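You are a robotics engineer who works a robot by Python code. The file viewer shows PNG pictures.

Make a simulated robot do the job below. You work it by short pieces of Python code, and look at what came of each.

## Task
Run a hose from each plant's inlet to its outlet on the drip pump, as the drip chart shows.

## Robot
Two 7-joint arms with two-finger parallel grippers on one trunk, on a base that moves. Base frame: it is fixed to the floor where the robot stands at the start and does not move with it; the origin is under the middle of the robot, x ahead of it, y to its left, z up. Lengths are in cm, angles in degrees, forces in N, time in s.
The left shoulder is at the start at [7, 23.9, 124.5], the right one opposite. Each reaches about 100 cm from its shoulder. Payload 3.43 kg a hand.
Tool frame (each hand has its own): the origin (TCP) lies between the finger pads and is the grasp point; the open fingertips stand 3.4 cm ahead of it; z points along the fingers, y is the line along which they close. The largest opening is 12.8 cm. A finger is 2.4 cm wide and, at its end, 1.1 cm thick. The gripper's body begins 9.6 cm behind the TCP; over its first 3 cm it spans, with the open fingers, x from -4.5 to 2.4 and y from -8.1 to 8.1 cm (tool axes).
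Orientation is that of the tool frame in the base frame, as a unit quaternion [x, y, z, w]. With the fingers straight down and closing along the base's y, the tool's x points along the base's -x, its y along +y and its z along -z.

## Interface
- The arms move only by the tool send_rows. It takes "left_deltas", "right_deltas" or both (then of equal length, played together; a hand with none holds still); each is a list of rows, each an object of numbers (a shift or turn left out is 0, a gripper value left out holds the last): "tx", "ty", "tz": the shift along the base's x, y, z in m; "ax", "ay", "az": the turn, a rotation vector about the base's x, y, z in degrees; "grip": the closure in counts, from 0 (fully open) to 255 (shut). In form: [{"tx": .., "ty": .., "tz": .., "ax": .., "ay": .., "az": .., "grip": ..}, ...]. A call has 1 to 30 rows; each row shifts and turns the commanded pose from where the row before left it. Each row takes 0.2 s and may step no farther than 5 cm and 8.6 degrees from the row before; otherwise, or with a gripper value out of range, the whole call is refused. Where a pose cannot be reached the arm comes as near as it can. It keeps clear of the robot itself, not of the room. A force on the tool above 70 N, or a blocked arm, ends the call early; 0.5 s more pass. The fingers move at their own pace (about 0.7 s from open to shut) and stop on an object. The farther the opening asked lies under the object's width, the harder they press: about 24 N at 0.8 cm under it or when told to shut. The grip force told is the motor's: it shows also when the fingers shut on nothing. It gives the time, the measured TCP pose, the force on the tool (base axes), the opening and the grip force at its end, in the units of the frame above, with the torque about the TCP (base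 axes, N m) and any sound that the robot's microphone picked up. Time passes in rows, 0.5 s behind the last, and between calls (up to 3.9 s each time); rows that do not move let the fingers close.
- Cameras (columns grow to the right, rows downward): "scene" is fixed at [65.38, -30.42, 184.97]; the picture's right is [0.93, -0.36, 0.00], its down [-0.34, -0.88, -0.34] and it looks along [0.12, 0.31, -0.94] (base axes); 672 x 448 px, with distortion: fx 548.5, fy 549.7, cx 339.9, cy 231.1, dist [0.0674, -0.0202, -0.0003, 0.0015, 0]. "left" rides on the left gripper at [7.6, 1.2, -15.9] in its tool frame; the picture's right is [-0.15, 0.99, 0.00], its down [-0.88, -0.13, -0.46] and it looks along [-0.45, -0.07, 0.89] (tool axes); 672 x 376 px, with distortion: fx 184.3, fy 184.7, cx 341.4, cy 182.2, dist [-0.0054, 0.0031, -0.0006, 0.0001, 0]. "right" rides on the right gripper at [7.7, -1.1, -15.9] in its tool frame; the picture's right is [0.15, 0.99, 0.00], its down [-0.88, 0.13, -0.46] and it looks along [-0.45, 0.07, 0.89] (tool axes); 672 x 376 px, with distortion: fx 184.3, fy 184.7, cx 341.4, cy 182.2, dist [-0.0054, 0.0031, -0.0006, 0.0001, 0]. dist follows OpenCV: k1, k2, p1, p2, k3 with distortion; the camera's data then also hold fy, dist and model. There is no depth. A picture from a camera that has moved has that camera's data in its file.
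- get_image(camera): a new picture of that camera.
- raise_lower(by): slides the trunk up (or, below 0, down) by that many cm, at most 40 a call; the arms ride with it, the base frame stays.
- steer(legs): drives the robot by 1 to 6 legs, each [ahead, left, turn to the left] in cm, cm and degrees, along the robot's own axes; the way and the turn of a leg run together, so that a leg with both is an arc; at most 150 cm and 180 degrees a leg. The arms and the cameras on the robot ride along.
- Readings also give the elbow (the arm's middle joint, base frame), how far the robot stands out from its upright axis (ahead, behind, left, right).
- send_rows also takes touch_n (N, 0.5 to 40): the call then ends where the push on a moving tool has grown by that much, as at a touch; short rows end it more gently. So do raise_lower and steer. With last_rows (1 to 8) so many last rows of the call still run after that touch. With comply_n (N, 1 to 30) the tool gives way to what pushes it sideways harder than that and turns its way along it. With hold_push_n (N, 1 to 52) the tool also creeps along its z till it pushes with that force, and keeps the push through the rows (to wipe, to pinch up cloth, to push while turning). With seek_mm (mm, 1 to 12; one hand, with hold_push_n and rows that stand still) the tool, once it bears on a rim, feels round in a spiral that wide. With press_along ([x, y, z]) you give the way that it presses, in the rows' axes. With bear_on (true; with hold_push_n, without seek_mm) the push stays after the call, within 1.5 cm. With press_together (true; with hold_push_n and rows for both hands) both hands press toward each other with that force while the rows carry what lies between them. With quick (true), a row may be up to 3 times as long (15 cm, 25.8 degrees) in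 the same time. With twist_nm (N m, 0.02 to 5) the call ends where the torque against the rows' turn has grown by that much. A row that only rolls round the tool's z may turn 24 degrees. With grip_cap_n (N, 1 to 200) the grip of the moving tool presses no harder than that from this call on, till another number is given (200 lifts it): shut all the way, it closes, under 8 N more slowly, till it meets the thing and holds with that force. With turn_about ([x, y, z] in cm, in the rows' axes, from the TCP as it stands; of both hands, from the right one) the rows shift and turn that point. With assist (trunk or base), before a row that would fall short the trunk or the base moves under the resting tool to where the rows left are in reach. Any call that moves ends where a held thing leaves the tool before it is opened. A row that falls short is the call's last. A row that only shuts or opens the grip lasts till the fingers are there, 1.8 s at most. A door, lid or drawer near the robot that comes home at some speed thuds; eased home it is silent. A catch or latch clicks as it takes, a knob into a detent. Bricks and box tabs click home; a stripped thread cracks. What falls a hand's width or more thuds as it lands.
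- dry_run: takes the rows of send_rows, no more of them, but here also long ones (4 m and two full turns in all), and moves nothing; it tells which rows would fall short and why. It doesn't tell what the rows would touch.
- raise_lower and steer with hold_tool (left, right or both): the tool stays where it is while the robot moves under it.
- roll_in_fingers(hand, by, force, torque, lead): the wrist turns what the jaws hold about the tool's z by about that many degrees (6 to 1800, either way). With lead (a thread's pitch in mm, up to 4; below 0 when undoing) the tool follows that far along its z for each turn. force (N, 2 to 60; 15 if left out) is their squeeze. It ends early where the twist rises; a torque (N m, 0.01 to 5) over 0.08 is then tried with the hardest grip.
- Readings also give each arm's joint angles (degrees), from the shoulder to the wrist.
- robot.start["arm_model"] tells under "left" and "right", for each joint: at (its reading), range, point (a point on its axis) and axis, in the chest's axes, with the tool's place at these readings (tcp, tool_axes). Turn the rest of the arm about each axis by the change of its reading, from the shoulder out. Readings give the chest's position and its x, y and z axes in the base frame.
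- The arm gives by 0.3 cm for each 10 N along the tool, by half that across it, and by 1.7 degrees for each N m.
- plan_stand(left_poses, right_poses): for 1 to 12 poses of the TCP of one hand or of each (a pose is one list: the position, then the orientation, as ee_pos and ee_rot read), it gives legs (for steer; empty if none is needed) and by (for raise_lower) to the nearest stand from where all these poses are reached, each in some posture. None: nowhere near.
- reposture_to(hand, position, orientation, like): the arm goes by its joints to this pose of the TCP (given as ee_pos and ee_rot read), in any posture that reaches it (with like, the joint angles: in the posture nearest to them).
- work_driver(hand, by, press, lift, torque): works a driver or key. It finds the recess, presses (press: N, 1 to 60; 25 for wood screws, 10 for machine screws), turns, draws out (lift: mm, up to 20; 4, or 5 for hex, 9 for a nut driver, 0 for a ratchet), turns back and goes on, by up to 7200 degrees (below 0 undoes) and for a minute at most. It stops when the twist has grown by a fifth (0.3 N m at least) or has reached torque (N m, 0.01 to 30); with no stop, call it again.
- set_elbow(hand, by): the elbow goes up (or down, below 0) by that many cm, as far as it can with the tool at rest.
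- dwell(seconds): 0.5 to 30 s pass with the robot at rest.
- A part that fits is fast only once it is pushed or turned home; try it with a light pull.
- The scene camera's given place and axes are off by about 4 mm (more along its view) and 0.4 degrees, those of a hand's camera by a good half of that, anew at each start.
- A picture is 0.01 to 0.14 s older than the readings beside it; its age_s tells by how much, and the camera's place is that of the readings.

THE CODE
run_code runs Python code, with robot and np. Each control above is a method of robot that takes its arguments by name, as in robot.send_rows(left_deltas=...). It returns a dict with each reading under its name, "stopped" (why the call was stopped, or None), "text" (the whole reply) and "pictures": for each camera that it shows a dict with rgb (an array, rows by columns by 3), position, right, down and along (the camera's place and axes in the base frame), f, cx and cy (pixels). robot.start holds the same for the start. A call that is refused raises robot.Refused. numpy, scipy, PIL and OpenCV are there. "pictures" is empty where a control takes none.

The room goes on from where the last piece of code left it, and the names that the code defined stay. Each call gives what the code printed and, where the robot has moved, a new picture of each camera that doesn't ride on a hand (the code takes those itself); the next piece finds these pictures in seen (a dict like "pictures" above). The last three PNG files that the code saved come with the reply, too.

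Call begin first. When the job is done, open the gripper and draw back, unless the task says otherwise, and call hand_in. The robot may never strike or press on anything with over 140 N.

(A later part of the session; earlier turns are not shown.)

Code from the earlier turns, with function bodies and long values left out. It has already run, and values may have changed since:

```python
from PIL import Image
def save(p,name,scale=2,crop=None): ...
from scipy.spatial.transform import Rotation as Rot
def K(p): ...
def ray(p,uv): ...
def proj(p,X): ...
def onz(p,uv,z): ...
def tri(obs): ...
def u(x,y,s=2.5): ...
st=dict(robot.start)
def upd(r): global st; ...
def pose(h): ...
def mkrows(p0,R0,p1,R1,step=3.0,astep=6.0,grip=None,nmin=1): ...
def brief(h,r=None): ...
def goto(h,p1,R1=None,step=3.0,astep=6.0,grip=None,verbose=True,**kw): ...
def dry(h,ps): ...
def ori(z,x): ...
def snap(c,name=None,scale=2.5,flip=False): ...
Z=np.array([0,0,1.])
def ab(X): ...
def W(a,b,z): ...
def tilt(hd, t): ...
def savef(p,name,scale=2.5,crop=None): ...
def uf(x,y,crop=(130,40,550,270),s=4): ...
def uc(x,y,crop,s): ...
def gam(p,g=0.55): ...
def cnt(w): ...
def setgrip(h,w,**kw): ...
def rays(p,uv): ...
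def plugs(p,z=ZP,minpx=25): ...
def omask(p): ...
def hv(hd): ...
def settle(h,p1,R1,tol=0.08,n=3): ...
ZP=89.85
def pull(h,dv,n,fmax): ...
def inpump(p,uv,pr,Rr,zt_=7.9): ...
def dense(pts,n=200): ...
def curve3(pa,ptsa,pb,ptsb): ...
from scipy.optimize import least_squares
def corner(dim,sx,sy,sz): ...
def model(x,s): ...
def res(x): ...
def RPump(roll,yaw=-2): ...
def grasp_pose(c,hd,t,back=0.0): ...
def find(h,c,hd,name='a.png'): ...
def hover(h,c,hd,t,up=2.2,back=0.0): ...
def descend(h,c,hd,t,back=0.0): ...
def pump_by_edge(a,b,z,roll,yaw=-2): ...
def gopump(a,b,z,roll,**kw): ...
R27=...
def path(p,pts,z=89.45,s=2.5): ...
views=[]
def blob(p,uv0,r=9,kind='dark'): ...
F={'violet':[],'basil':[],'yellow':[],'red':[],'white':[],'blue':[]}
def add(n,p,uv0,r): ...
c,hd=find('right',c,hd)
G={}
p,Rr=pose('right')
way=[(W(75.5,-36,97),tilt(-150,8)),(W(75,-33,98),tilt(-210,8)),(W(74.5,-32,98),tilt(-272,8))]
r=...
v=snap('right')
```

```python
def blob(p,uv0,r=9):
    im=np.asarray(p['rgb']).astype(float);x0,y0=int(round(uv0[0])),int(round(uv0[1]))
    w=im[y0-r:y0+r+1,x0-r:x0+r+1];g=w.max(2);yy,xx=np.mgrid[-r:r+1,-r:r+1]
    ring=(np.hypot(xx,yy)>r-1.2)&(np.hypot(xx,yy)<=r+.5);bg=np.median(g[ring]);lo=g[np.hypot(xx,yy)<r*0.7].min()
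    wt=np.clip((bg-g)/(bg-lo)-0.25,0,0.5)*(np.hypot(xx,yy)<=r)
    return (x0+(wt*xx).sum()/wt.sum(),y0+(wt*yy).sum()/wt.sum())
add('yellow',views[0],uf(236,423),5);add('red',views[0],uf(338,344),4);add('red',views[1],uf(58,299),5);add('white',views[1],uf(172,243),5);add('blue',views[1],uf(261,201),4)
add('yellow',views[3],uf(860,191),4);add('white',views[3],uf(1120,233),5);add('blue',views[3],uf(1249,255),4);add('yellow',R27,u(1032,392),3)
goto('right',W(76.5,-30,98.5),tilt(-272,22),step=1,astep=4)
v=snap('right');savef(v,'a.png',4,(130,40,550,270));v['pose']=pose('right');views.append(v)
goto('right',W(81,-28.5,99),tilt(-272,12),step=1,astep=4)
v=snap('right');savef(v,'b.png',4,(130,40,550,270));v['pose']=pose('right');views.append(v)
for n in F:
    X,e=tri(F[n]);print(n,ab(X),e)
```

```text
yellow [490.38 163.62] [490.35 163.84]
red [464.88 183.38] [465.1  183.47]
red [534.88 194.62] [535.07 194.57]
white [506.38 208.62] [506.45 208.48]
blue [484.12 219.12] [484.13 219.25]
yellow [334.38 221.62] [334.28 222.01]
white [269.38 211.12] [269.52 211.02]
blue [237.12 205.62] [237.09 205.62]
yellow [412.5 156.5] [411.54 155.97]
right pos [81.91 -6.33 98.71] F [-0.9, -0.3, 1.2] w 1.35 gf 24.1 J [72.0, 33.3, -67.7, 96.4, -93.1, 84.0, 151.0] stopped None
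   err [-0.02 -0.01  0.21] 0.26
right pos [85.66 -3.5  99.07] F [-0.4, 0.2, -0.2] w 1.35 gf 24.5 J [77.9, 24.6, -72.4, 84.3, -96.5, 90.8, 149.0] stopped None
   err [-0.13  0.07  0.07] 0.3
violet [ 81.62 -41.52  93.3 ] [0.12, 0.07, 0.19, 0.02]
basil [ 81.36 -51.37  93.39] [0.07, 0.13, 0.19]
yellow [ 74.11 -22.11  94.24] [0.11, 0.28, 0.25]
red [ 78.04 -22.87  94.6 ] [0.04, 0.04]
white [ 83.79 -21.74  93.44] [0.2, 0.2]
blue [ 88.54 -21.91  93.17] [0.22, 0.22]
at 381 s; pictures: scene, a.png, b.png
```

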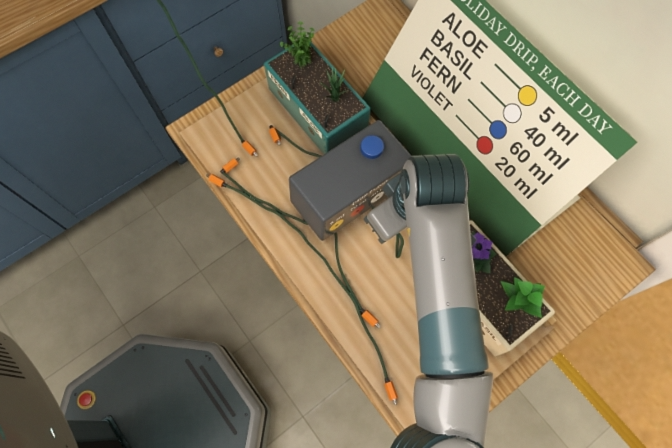

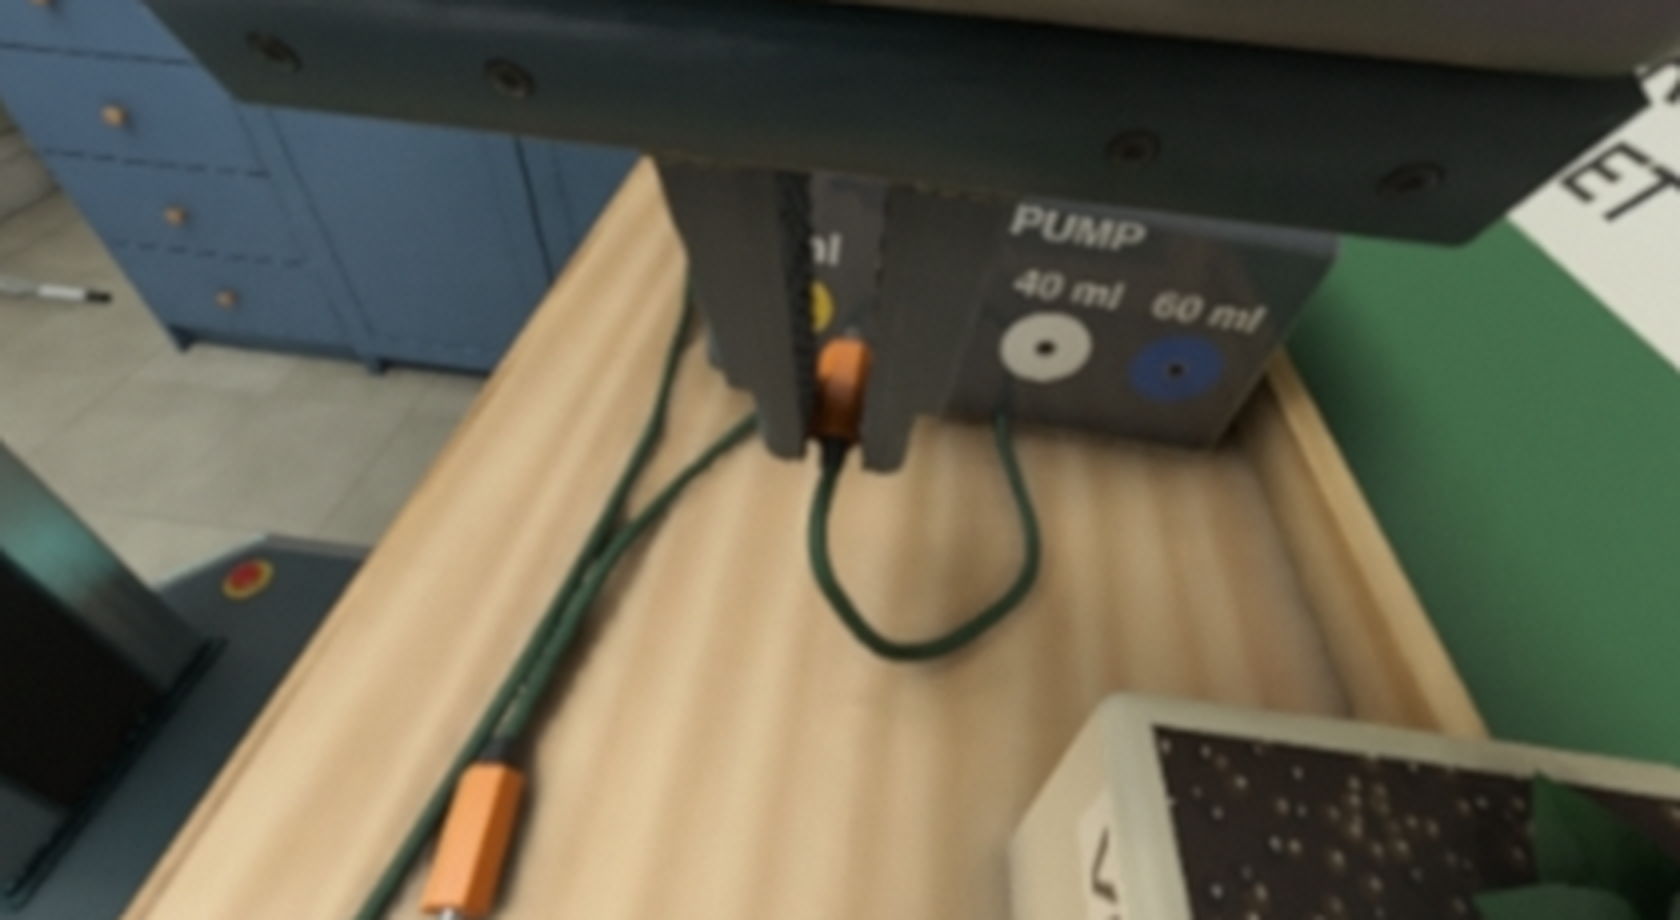

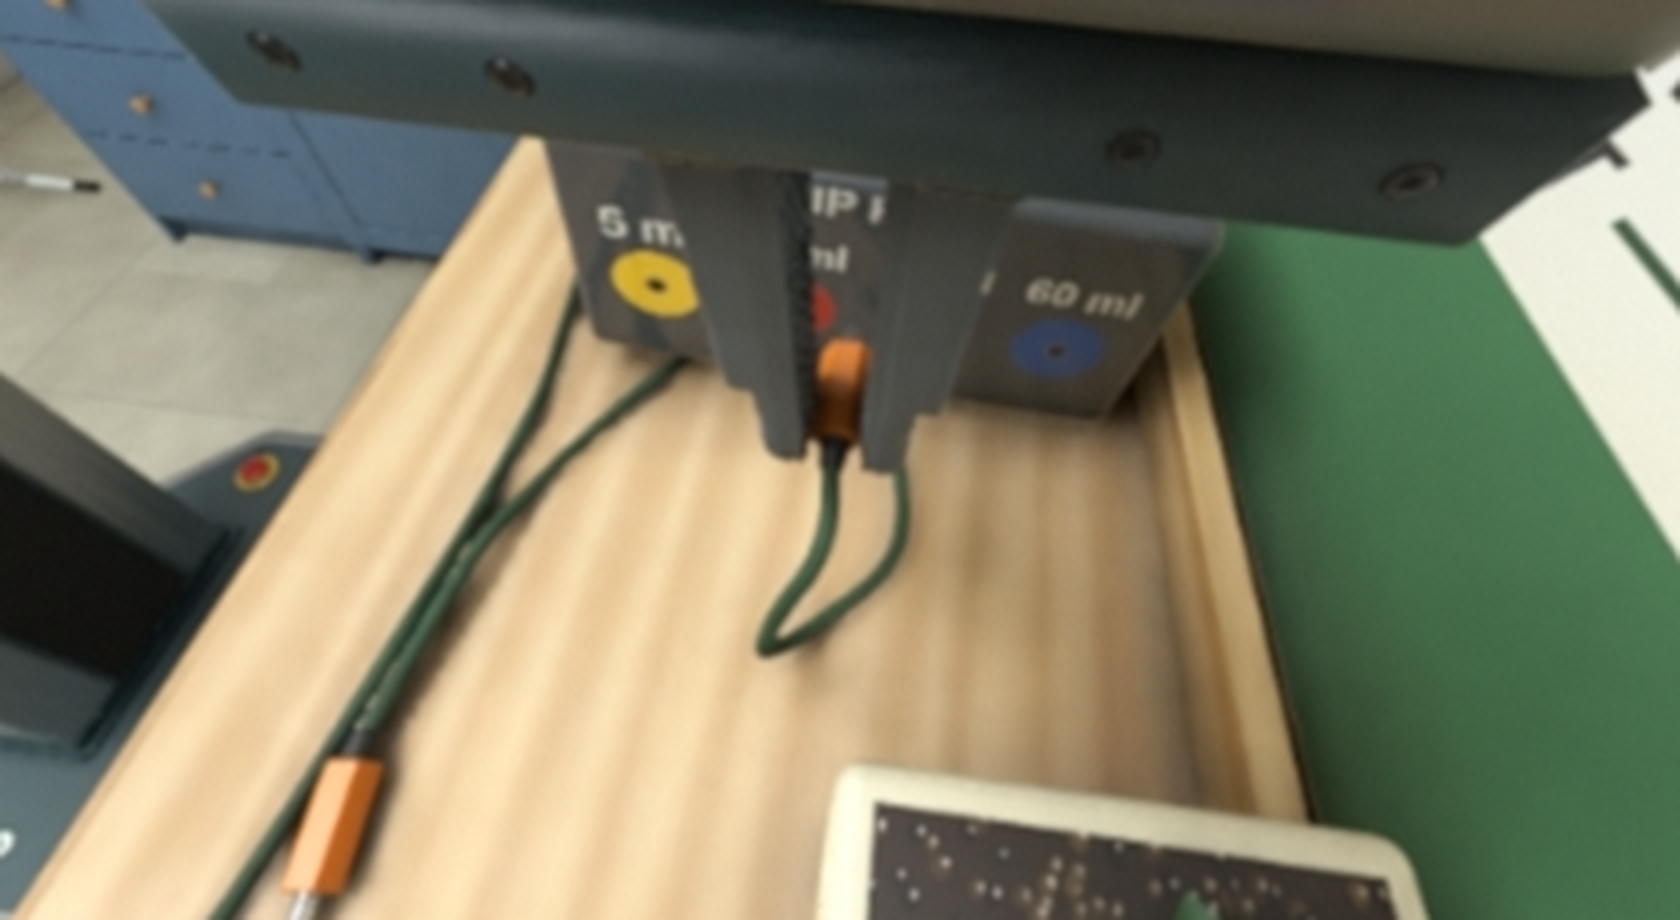

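```python
add('white',views[4],uf(1045,348),5);add('blue',views[4],uf(1176,371),4);add('yellow',views[5],uf(657,286),5);add('blue',views[5],uf(1056,351),4)
def corr(p,x):
    q=dict(p);M=np.stack([p['right'],p['down'],p['along']],1);M2=M@Rot.from_rotvec(x[:3]).as_matrix()
    q['position']=np.array(p['position'])+M@x[3:6];q['right'],q['down'],q['along']=M2.T;return q
def ba(F,prior=(0.004,0.25)):
    names=[n for n in F if len(F[n])>=2];X0=np.concatenate([tri(F[n])[0] for n in names])
    def res(x):
        o=[proj(corr(p,x[:6]),x[6+3*i:9+3*i])-np.array(uv) for i,n in enumerate(names) for p,uv in F[n]]
        return np.concatenate(o+[x[:3]/prior[0]*0.6,x[3:6]/prior[1]*0.6])
    f=least_squares(res,np.r_[np.zeros(6),X0]);print('rot',np.degrees(f.x[:3]),'tr',f.x[3:6],'rms',np.sqrt((f.fun[:-6]**2).mean()))
    k=0;out={}
    for i,n in enumerate(names):
        m=len(F[n]);out[n]=f.x[6+3*i:9+3*i];print(n,ab(out[n]),np.round(f.fun[k:k+2*m],1));k+=2*m
    return f.x[:6],out
xR,SK=ba(F)
```

```text
white [288.12 182.38] [288.08 182.42]
blue [255.38 176.62] [255.54 176.8 ]
yellow [385.12 197.88] [385.39 198.16]
blue [285.38 181.62] [285.32 181.64]
rot [ 0.02  0.05 -0.03] tr [0.21 0.22 0.43] rms 0.22761502710174278
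violet [ 81.69 -41.14  93.42] [ 0.  0. -0. -0. -0. -0.  0. -0.]
basil [ 81.48 -51.03  93.55] [-0.1  0.1 -0.2 -0.1  0.3  0.1]
yellow [ 74.08 -22.26  94.59] [ 0.1  0.3  0.  -0.8  0.3  0.   0.1  0.3]
red [ 78.45 -22.59  94.48] [-0.   0.3  0.  -0.3]
white [ 83.12 -22.56  94.13] [-0.2 -0.1  0.2 -0.1 -0.1  0.3]
blue [ 87.74 -22.62  93.76] [-0.2 -0.2 -0.  -0.2 -0.4  0.1  0.4  0.4]
at 381 s; pictures: none, as the robot has not moved
```

```python
from PIL import ImageDraw
XC={'right':xR,'left':np.zeros(6)}
def csnap(h):
    v=corr(snap(h),XC[h]);v['pose']=pose(h);return v
def plugmodel(cen_,t):
    ax=np.array([-np.cos(np.radians(t)),0,np.sin(np.radians(t))]);up=np.array([-np.sin(np.radians(t)),0,-np.cos(np.radians(t))]);y=np.array([0,1.,0])
    th=np.linspace(0,2*np.pi,25);L=[]
    for s,r_ in [(1.35,0.7),(-1.35,0.7),(-2.15,0.36),(2.25,0.28)]:
        L.append([cen_+s*ax+r_*(np.cos(a)*up+np.sin(a)*y) for a in th])
    L.append([cen_+2.25*ax+0.28*(np.sin(a)*ax+np.cos(a)*y) for a in th[:13]])
    return L,ax
def overlay(v,lines,name,crop=(300,120,380,200),s=12,pts=[]):
    im=Image.fromarray(np.asarray(v['rgb']).astype(np.uint8)).crop(crop).resize(((crop[2]-crop[0])*s,(crop[3]-crop[1])*s),Image.BICUBIC).rotate(180)
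    d=ImageDraw.Draw(im);p,Rr=v['pose']
    def f(X):
        uv=np.atleast_2d(proj(v,X));return [((crop[2]-q[0]-.5)*s-.5,(crop[3]-q[1]-.5)*s-.5) for q in uv]
    for l in lines: d.line(f(p+Rr.apply(np.array(l))),fill=(0,255,255),width=1)
    for X in pts:
        x,y=f(X)[0];d.line([(x-10,y),(x+10,y)],fill=(255,0,255),width=2);d.line([(x,y-10),(x,y+10)],fill=(255,0,255),width=2)
    im.save(name)
def fingers(w): return [[(1.2,s*w/2,0),(1.2,s*w/2,3.4),(1.2,s*(w/2+1.1),3.4)] for s in(-1,1)]+[[(1.2,s*w/2,3.4),(-1.2,s*w/2,3.4),(-1.2,s*w/2,0)] for s in(-1,1)]
v=corr(views[3],xR)
cen_=np.array([-0.3,0,2.87])
L_,ax=plugmodel(cen_,8);overlay(v,L_+fingers(1.35),'a.png')
overlay(v,[],'b.png')
```

```text
at 381 s; pictures: a.png, b.png
```

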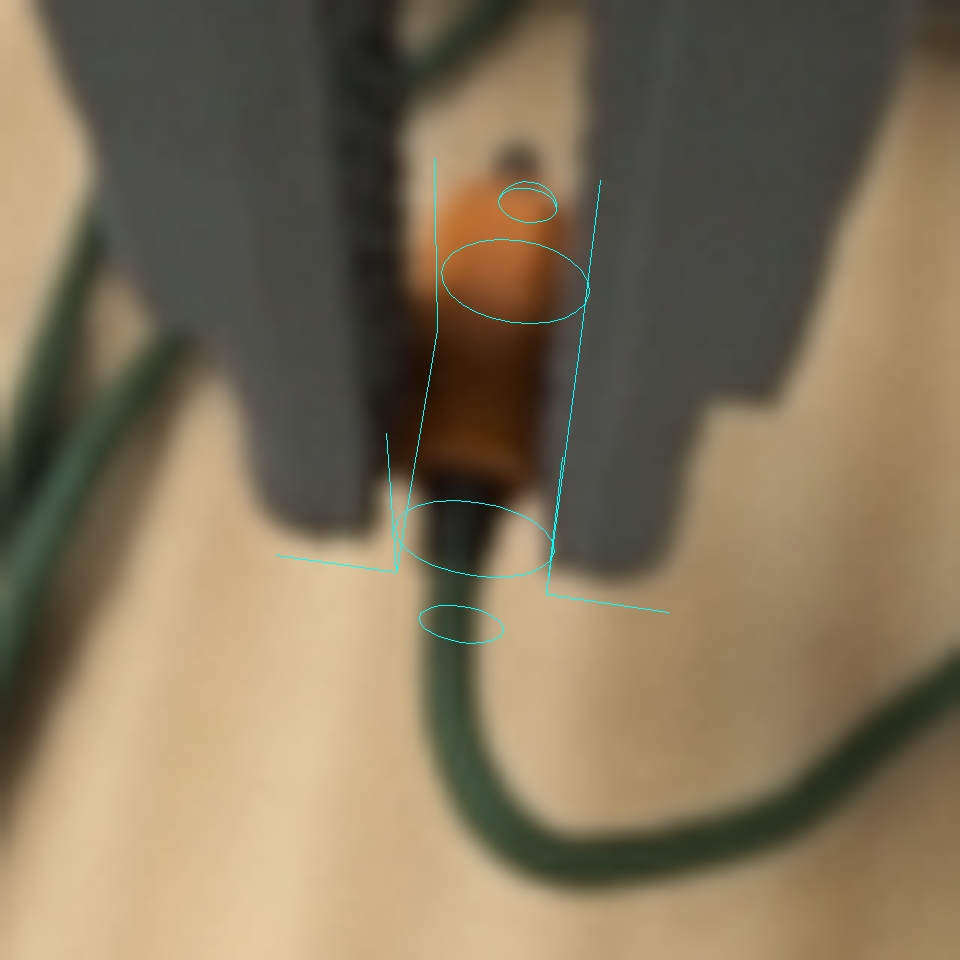

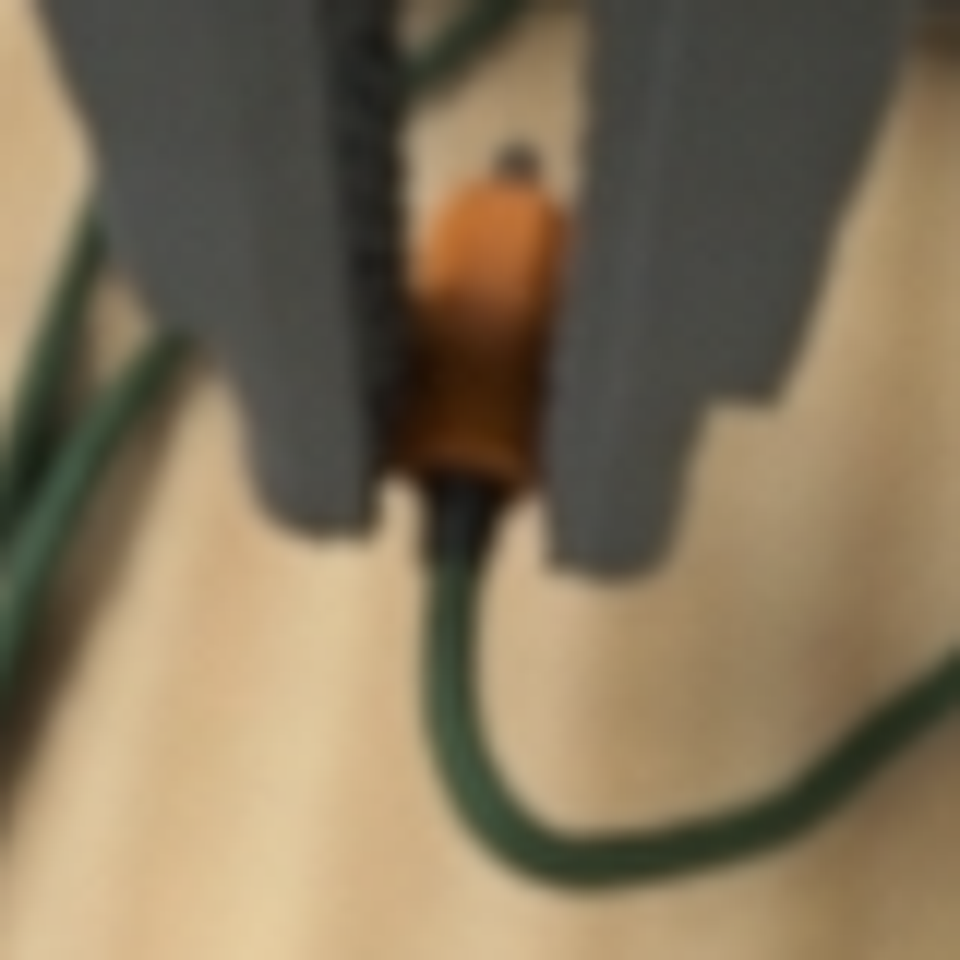

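```python
co=(300,120,380,200)
def tip_in_tool(v,uv,t,h):
    p,Rr=v['pose'];o,d=ray(v,uv);o=Rr.inv().apply(o-p);d=Rr.inv().apply(d)
    dn=np.array([np.sin(np.radians(t)),0,np.cos(np.radians(t))])
    return o+d*(h-o@dn)/(d@dn)
TIP=tip_in_tool(v,uf(516,164,co,12),8,2.8);print(TIP)   # centre of the tip's ball
def aim(sock,hd,t,gap,off=(0,0),pitch=0.0):
    R_=tilt(hd,t+pitch);ax=hv(hd)*np.cos(np.radians(pitch))+Z*np.sin(np.radians(pitch))
    P_=sock-(gap+0.25)*ax+off[0]*hv(hd+90)+off[1]*Z
    return P_-R_.apply(TIP),R_
p_,R_=aim(SK['yellow'],88.5,8,2.0,pitch=1);goto('right',p_,R_,step=1,astep=3)
p_,R_=aim(SK['yellow'],88.5,8,0.7,pitch=1);goto('right',p_,R_,step=0.3,touch_n=2);settle('right',p_,R_)
v=csnap('right');p,Rr=pose('right');overlay(v,[],'a.png',pts=[SK['yellow'],p+Rr.apply(TIP)]);savef(v,'b.png',4,(130,40,550,270))
```

```text
[-3.    0.17  3.25]
right pos [79.05 -5.   97.13] F [-0.2, -0.7, -0.7] w 1.35 gf 23.9 J [76.4, 27.8, -75.1, 98.4, -97.5, 91.3, 159.5] stopped None
   err [-0.    0.09 -0.16] 0.34
right pos [78.71 -3.89 97.29] F [-0.1, -0.7, 0.3] w 1.35 gf 23.7 J [76.8, 26.3, -75.4, 98.0, -98.0, 91.6, 160.6] stopped None
   err [ 0.   -0.05 -0.03] 0.3
settled [ 74.13 -26.73  97.29] err [ 0.   -0.05 -0.03] 0.3
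at 385 s; pictures: scene, a.png, b.png
```

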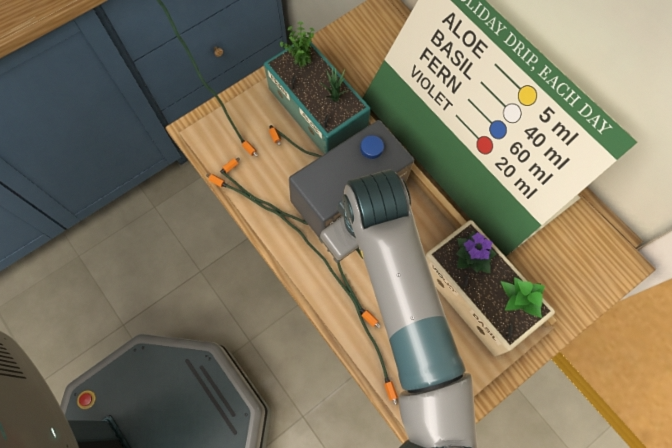

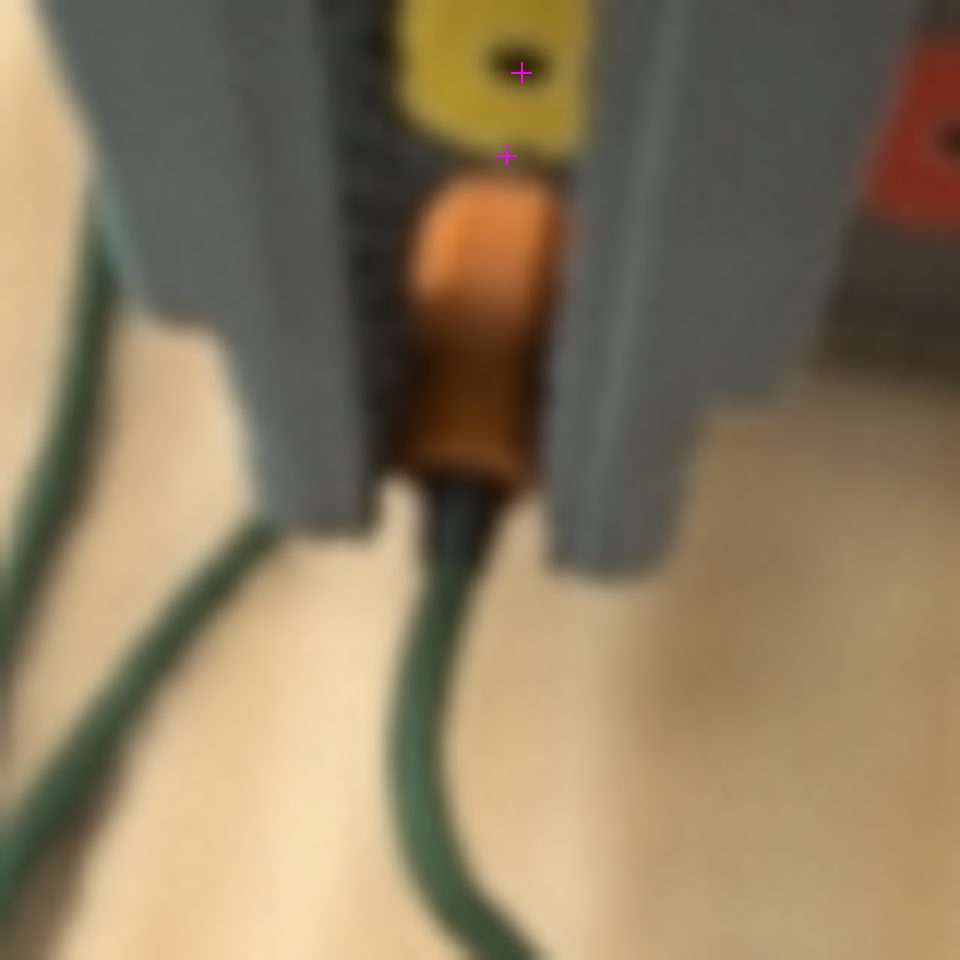

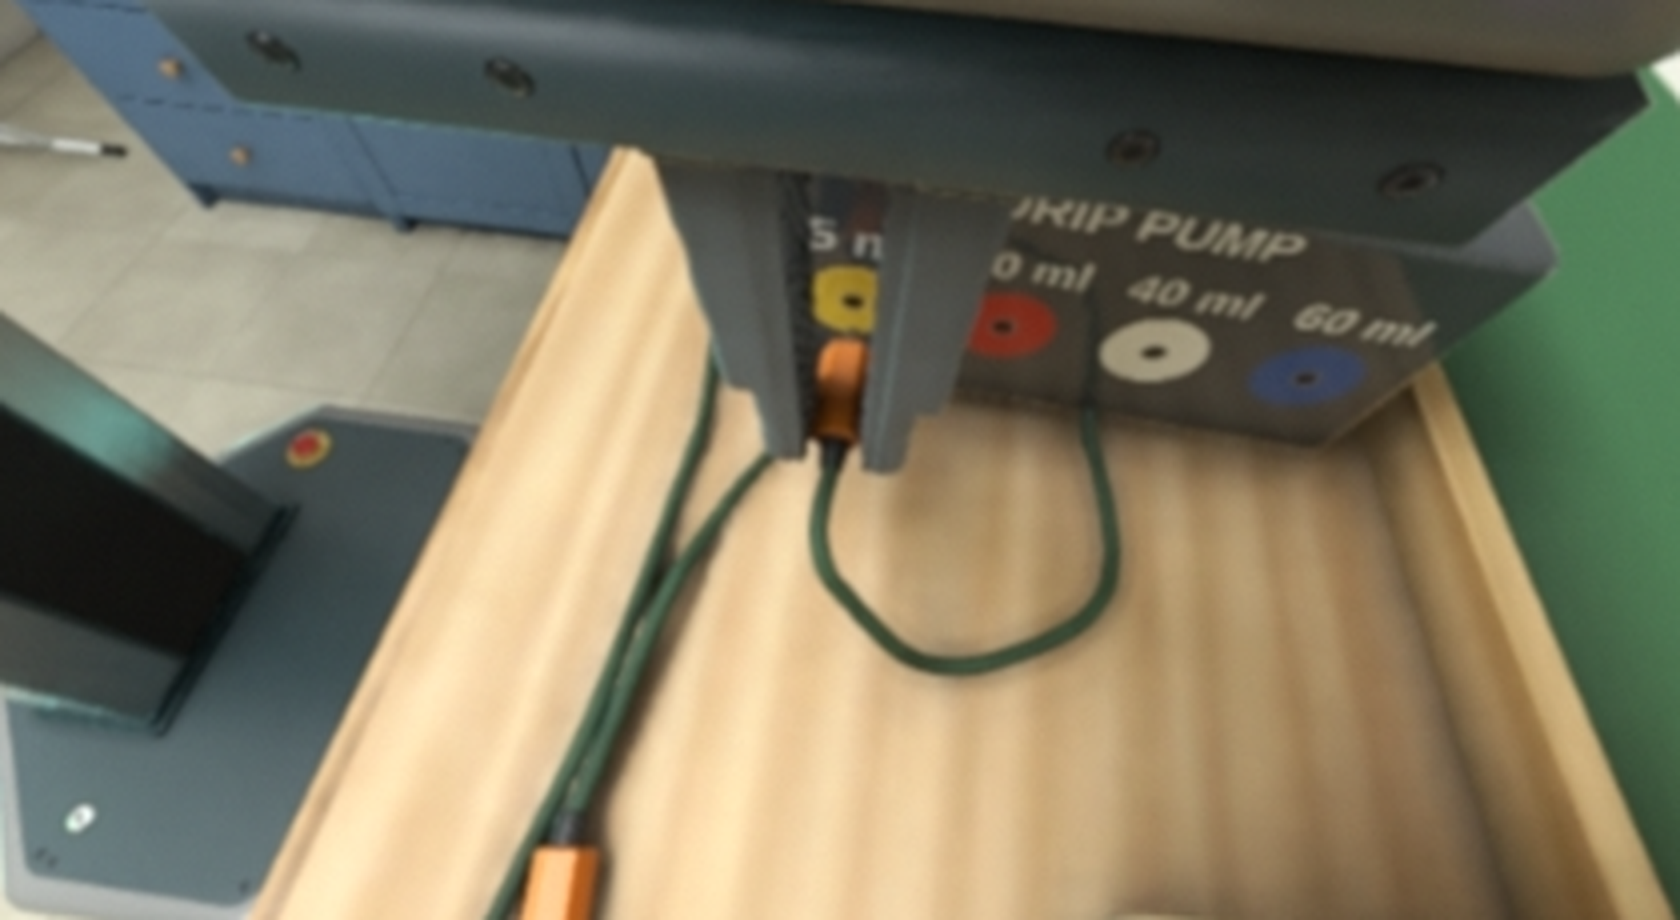

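```python
def csnap(h):
    r=upd(robot.get_image(camera=h));v=corr(r['pictures'][h],XC[h]);v['pose']=pose(h);return v
def rel(h,sock,hd):
    p,Rr=pose(h);T=p+Rr.apply(TIP)-sock
    return np.array([T@hv(hd)+0.25,T@hv(hd+90),T[2]])
def fr(h,hd):
    f=np.array(st[h+'_force']);return np.array([f@hv(hd),f@hv(hd+90),f[2]])
def stepin(h,sock,hd,d,n,fmax,dmax=1.3,pitch=0.0):
    ax=hv(hd)*np.cos(np.radians(pitch))+Z*np.sin(np.radians(pitch))
    for i in range(n):
        r=upd(robot.send_rows(**{h+'_deltas':[{'tx':ax[0]*d/100,'ty':ax[1]*d/100,'tz':ax[2]*d/100},{},{}]}))
        snd=[l for l in r['text'].split('\n') if 'sound' in l.lower() or 'click' in l.lower()]
        print('depth,left,up',rel(h,sock,hd),'F',fr(h,hd),snd,r['stopped'] or '')
        if -fr(h,hd)[0]>fmax or rel(h,sock,hd)[0]>dmax or r['stopped']: break
v=csnap('right');print(rel('right',SK['yellow'],88.5))
stepin('right',SK['yellow'],88.5,0.15,14,4,pitch=1)
v=csnap('right');p,Rr=pose('right');overlay(v,[],'a.png',pts=[SK['yellow'],p+Rr.apply(TIP)])
```

```text
[-0.76  0.01 -0.06]
depth,left,up [-0.61 -0.19 -0.11] F [-0.25 -0.14 -1.5 ] [] 
depth,left,up [-0.35 -0.1  -0.04] F [-0.01 -0.41  0.1 ] [] 
depth,left,up [-0.35 -0.17 -0.09] F [-0.05 -0.19  0.5 ] [] 
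depth,left,up [-0.25 -0.16  0.07] F [-0.28  0.49  0.4 ] [] 
depth,left,up [-0.13 -0.21  0.04] F [-0.08 -0.29 -1.1 ] [] 
depth,left,up [ 0.02 -0.09 -0.04] F [-0.97 -0.14  0.2 ] [] 
depth,left,up [ 0.24 -0.2  -0.06] F [-0.21  1.1   1.  ] [] 
depth,left,up [ 0.38 -0.09  0.16] F [0.  0.  0.1] [] 
depth,left,up [ 0.42 -0.13  0.01] F [-2.37  0.45  0.1 ] [] 
depth,left,up [ 0.46 -0.07 -0.06] F [-4.06  1.44 -2.6 ] []
at 392 s; pictures: scene, a.png
```

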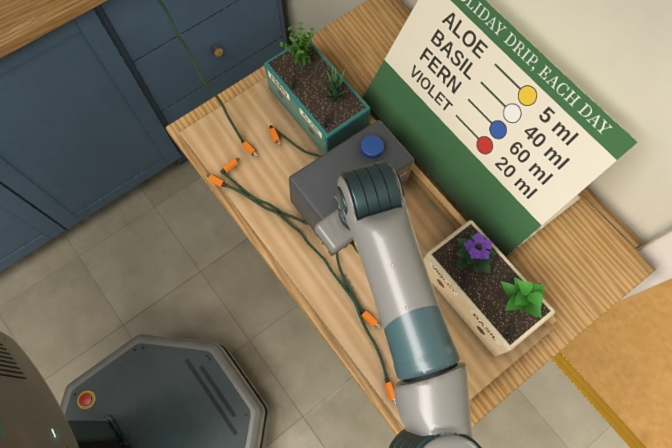

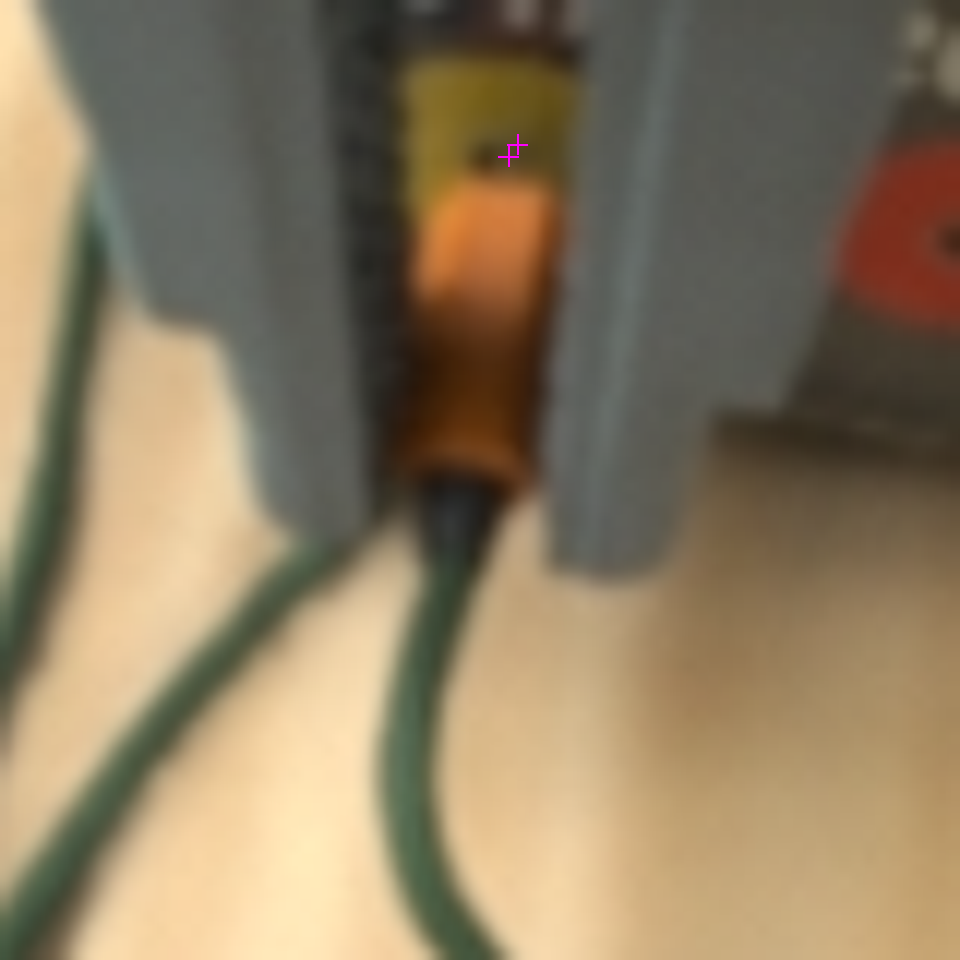

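```python
def pushin(h,sock,hd,d,n,fmax,dmax=1.4,pitch=0.0,g=0.035):
    ax=hv(hd)*np.cos(np.radians(pitch))+Z*np.sin(np.radians(pitch))
    for i in range(n):
        f=fr(h,hd);db=lambda x:np.sign(x)*max(0,abs(x)-0.7)
        m=ax*d+np.clip(g*db(f[1]),-.08,.08)*hv(hd+90)+np.clip(g*db(f[2]),-.08,.08)*Z
        r=upd(robot.send_rows(**{h+'_deltas':[{'tx':m[0]/100,'ty':m[1]/100,'tz':m[2]/100},{},{},{}]}))
        snd=[l for l in r['text'].split('\n') if 'sound' in l.lower() or 'click' in l.lower() or 'heard' in l.lower()]
        print('depth,left,up',rel(h,sock,hd),'F',fr(h,hd),snd,r['stopped'] or '')
        if -fr(h,hd)[0]>fmax or rel(h,sock,hd)[0]>dmax or r['stopped']: break
pushin('right',SK['yellow'],88.5,0.1,12,9,pitch=1)
v=csnap('right');p,Rr=pose('right');overlay(v,[],'a.png',crop=(220,110,380,220),s=7,pts=[SK['yellow'],SK['white'],SK['blue']])
print(st['text'])
```

```text
depth,left,up [ 0.68  0.03 -0.01] F [-3.99  1.32 -0.9 ] [] 
depth,left,up [ 0.68  0.03 -0.02] F [-2.98  1.97 -2.  ] [] 
depth,left,up [ 0.73  0.06 -0.02] F [-4.85  0.1   0.6 ] [] 
depth,left,up [ 0.8  -0.01 -0.08] F [-5.   1.8 -0.2] [] 
depth,left,up [ 0.85  0.1  -0.11] F [-7.77  2.67  0.7 ] [] 
depth,left,up [ 0.98  0.11 -0.16] F [-8.35  1.69  2.2 ] [] 
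depth,left,up [ 1.    0.22 -0.18] F [-8.85  2.87  1.2 ] [] 
depth,left,up [ 1.    0.22 -0.17] F [-9.84  1.17  0.2 ] [] 
taken
at 399 s; pictures: scene, a.png
```

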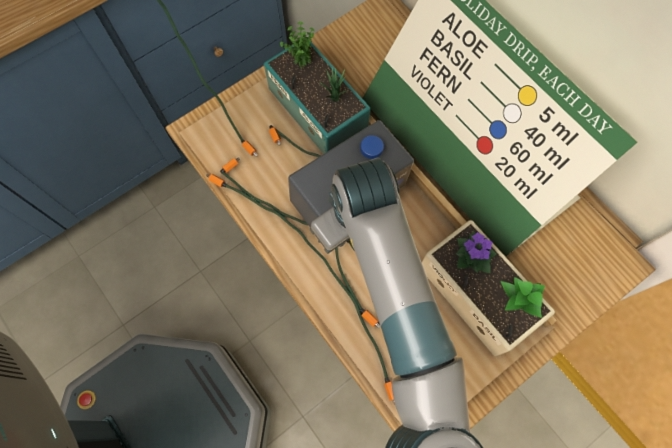

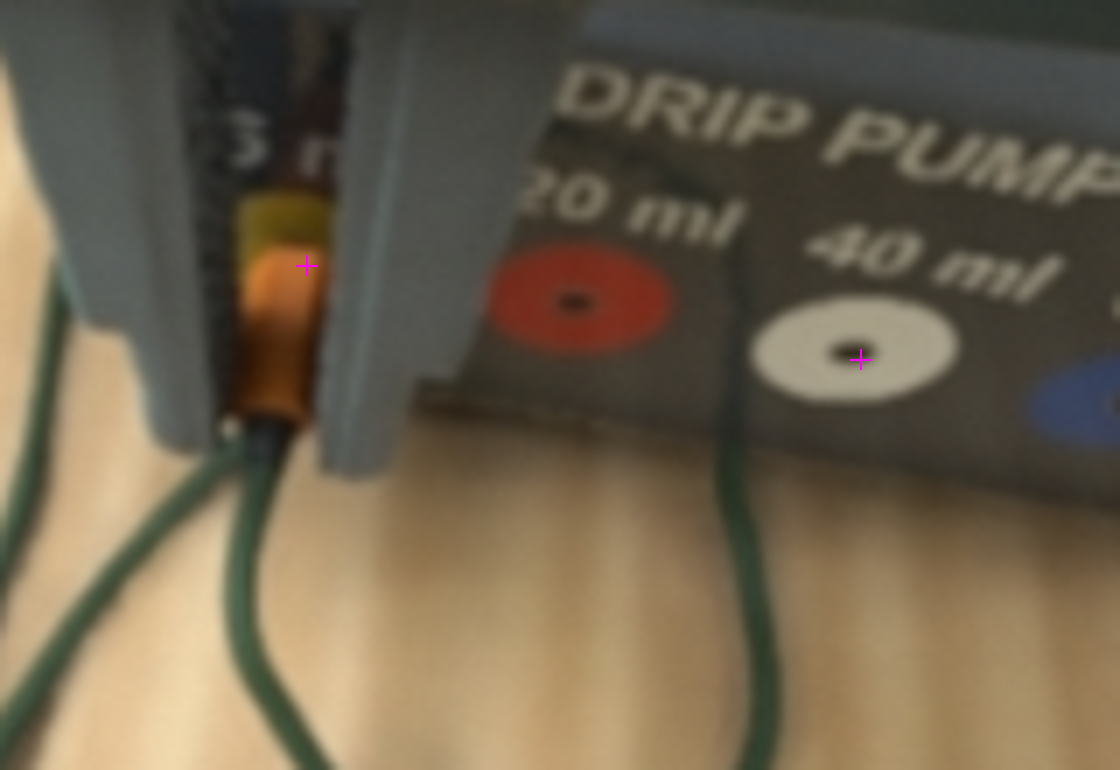

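```python
pushin('right',SK['yellow'],88.5,0.08,6,13,dmax=1.45,pitch=1,g=0.02)
r=robot.dwell(seconds=1);print(r['text'])
v=csnap('right');p,Rr=pose('right');overlay(v,[],'a.png',crop=(220,110,380,220),s=7,pts=[SK['yellow'],SK['white'],SK['blue']])
```

```text
depth,left,up [ 1.01  0.22 -0.17] F [-8.58  1.24  0.3 ] [] 
depth,left,up [ 1.39  0.34 -0.1 ] F [-6.25  1.42 -0.7 ] [] 
depth,left,up [ 1.4   0.34 -0.1 ] F [-6.92 -0.99  0.2 ] [] 
depth,left,up [ 1.36  0.18 -0.05] F [-7.35  0.07  0.4 ] ['heard: snap'] 
depth,left,up [ 1.37  0.18 -0.05] F [-6.66 -0.44  0.1 ] [] 
depth,left,up [ 1.4   0.2  -0.05] F [-9.5   0.56  0.3 ] [] 
time_s: 405.5
left_ee_pos: [57.84, 49.83, 132.17]
left_ee_rot: [0.826, -0.558, 0.07, 0.049]
left_force: [-0.6, -0.2, 0.2]
left_mean force: [0.19, 0.15, -0.11]
left_ft_torque: [0.01, 0.01, -0.01]
left_width: 1.38
left_grip_force: 24.3
left_joint angles: [131.9, 58.8, -105.1, 71.9, -65.9, 113.1, -67.0]
left_elbow: [26.38, 48.5, 140.03]
right_ee_pos: [77.72, -1.61, 97.27]
right_ee_rot: [0.794, -0.603, -0.058, -0.044]
right_force: [0.6, -8.2, 0.1]
right_mean force: [0.55, -8.38, 0.23]
right_ft_torque: [-0.2, -0.01, -0.03]
right_width: 1.35
right_grip_force: 24.2
right_joint angles: [77.1, 23.1, -75.9, 96.9, -98.6, 92.1, 162.8]
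right_elbow: [74.03, -38.36, 116.02]
trunk travel left (down, up): [-72.2, 21.8]
robot x, y, heading: [18.14, -15.59, 16.4]
stands out: [67.5, 29.9, 66.5, 45.2]
chest position: [18.64, -15.16, 123.81]
chest axes: [[0.958, 0.2866, -0.0039], [-0.2866, 0.958, -0.0004], [0.0036, 0.0015, 1.0]]
at 406 s; pictures: scene, a.png
```

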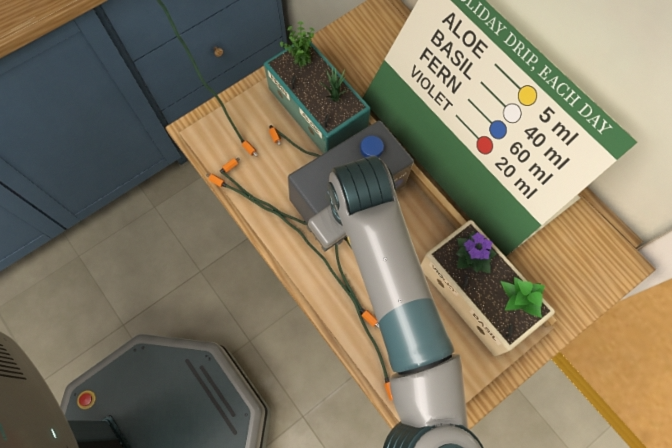

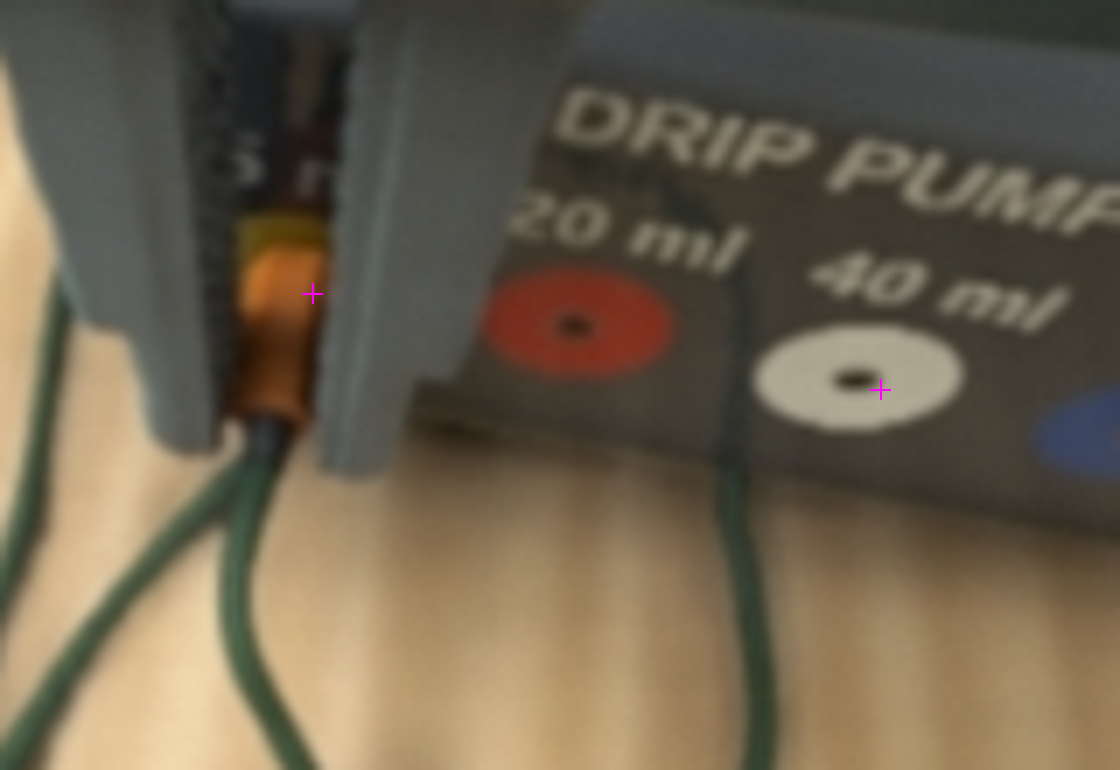

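```python
def unload(h,hd,n=6):
    for i in range(n):
        r=upd(robot.send_rows(**{h+'_deltas':[{},{},{}]}));f=np.array(r.get(h+'_mean force',r[h+'_force']))
        print('mean F',np.array([f@hv(hd),f@hv(hd+90),f[2]]))
        if np.linalg.norm(f)<1.5: break
        m=np.clip(f*0.025,-0.15,0.15)
        upd(robot.send_rows(**{h+'_deltas':[{'tx':m[0]/100,'ty':m[1]/100,'tz':m[2]/100}]}))
def letgo(h,hd,up=6,w=2.3):
    unload(h,hd);setgrip(h,w);p,Rr=pose(h)
    r=goto(h,p-up*Rr.apply([0,0,1]),Rr,step=0.8,touch_n=2.5)
letgo('right',88.5)
goto('right',W(74,-33,102),tilt(-272,25),step=1.5)
setgrip('right',8)
v=csnap('right');savef(v,'a.png',4,(130,40,550,270));views.append(v)
```

```text
mean F [-8.3   1.61  0.13]
mean F [-4.24  1.59 -2.08]
mean F [-2.58  0.47 -0.77]
mean F [-2.66  0.27 -0.6 ]
mean F [-2.42  0.1  -0.58]
mean F [0.25 0.24 0.81]
right pos [77.86 -1.83 97.19] F [0.3, -0.4, -0.1] w 2.27 gf 0.1 J [76.8, 23.8, -75.7, 97.3, -98.6, 91.6, 162.4] stopped None
right pos [ 78.11  -2.69 103.18] F [-0.7, 0.0, 0.5] w 2.27 gf 0.0 J [81.3, 24.3, -72.9, 98.0, -93.9, 95.7, 163.2] stopped None
   err [0.01 0.03 0.06] 0.0
right pos [ 80.32 -10.02 102.07] F [0.1, -0.1, -0.3] w 2.27 gf 0.1 J [72.3, 39.6, -64.5, 103.3, -88.9, 84.0, 152.0] stopped None
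   err [-0.09 -0.1   0.07] 0.42
right pos [ 80.28 -10.03 102.07] F [-0.4, 0.3, 0.2] w 7.99 gf 0.1 J [72.3, 39.6, -64.5, 103.3, -88.8, 84.0, 152.1] stopped None
at 418 s; pictures: scene, a.png
```

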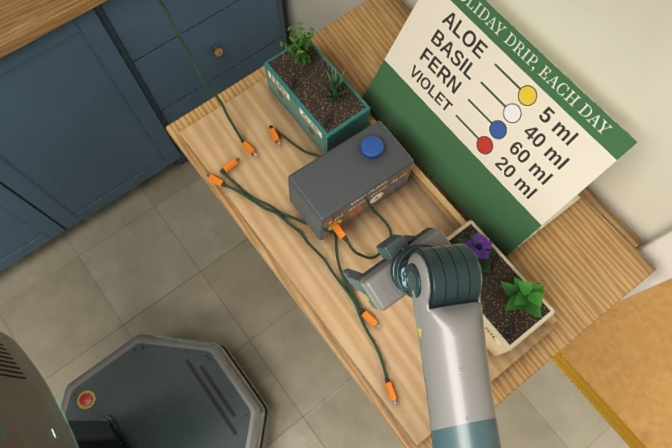

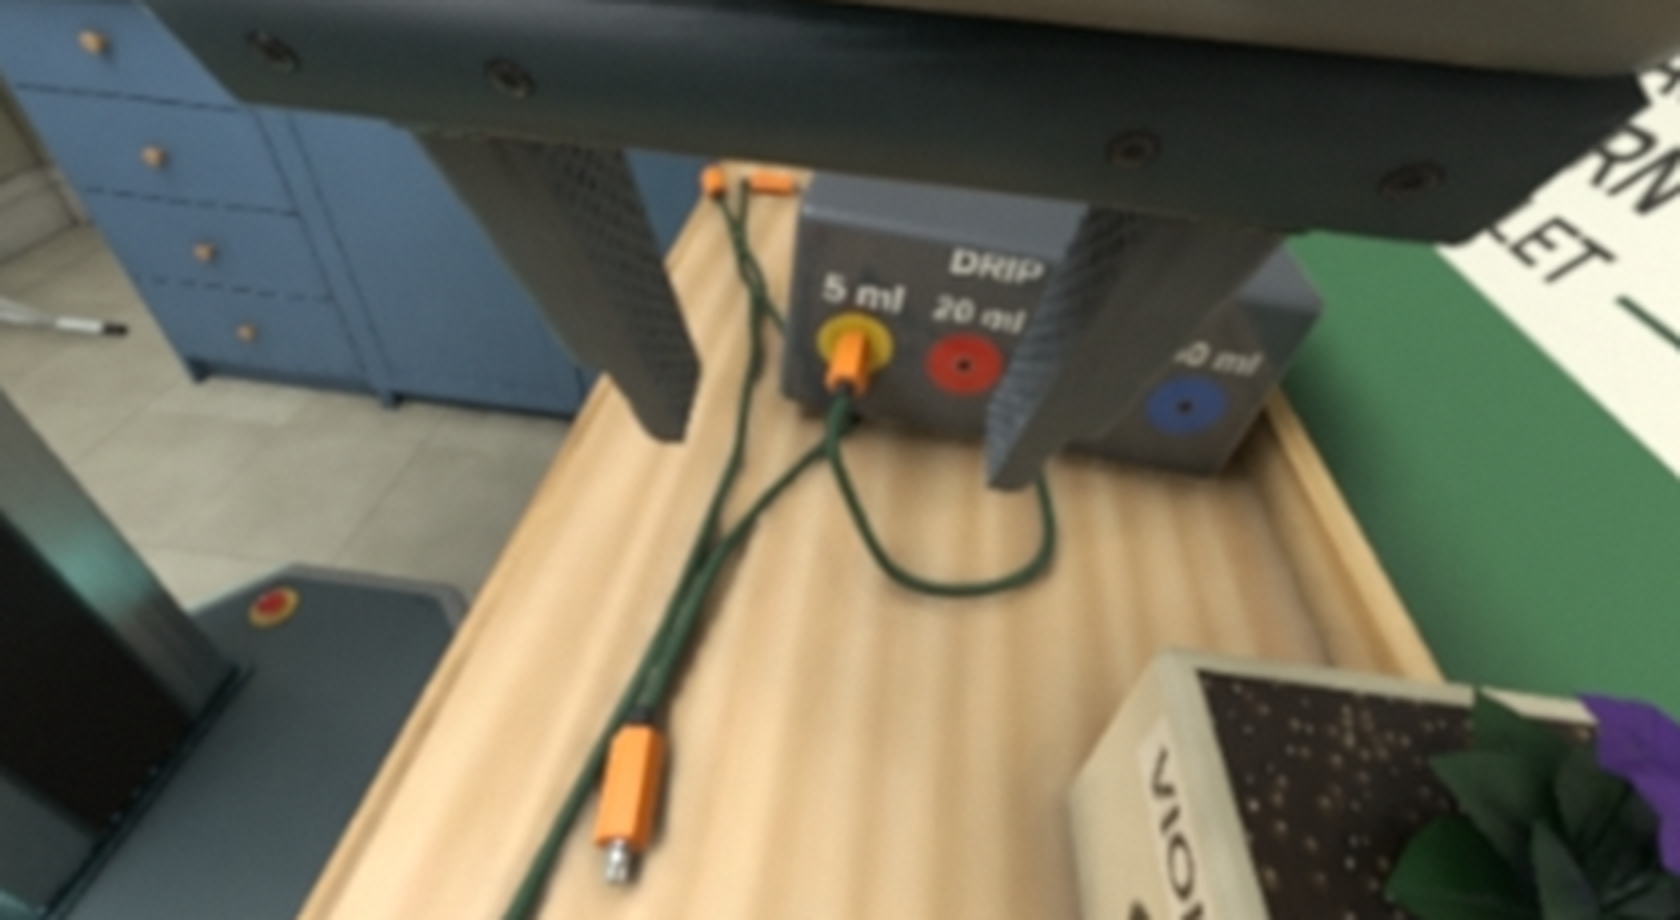

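```python
for q in [(715,520),(680,600),(640,680),(600,755),(570,810),(545,870),(515,915)]: print(ab(onz(v,uf(*q),89.45)))
ps=plugs(v)
goto('right',W(69.2,-42.6,98),tilt(-200,0),step=1.5,astep=6,grip=255)
goto('right',W(69.2,-42.6,95),tilt(-180,0),step=1.5,astep=6)
v=csnap('right');savef(v,'a.png',4,(130,40,550,270))
```

```text
[ 69.17 -27.97  89.45]
[ 68.72 -31.65  89.45]
[ 68.2  -34.69  89.45]
[ 67.71 -37.09  89.45]
[ 67.38 -38.63  89.45]
[ 67.26 -40.11  89.45]
[ 66.89 -41.14  89.45]
plug [ 69.12 -37.78] ang 102.3 L 3.24 W 1.57 n 271 [390.07  73.41]
plug [ 55.53 -33.99] ang 78.7 L 0.76 W 0.75 n 31 [481.06 118.23]
plug [ 79.48 -16.7 ] ang 71.4 L 4.29 W 3.13 n 211 [308.48 178.4 ]
plug [ 73.73 -17.4 ] ang 87.4 L 4.50 W 2.02 n 141 [336.89 179.39]
plug [66.63  1.05] ang 123.6 L 3.14 W 2.65 n 49 [356.9  223.18]
plug [62.72  0.62] ang 101.7 L 3.71 W 1.18 n 26 [370.92 223.92]
right pos [ 78.69 -20.48  97.89] F [0.2, 0.8, 0.3] w 0.01 gf 18.7 J [76.0, 43.6, -74.1, 111.4, -97.3, 99.4, 85.2] stopped None
   err [ 0.06  0.03 -0.11] 0.36
right pos [ 78.53 -20.39  94.95] F [-0.4, -0.2, -0.4] w 0.01 gf 18.9 J [74.5, 44.1, -76.8, 111.2, -99.6, 95.7, 65.1] stopped None
   err [-0.1   0.12 -0.05] 0.19
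at 423 s; pictures: scene, a.png
```

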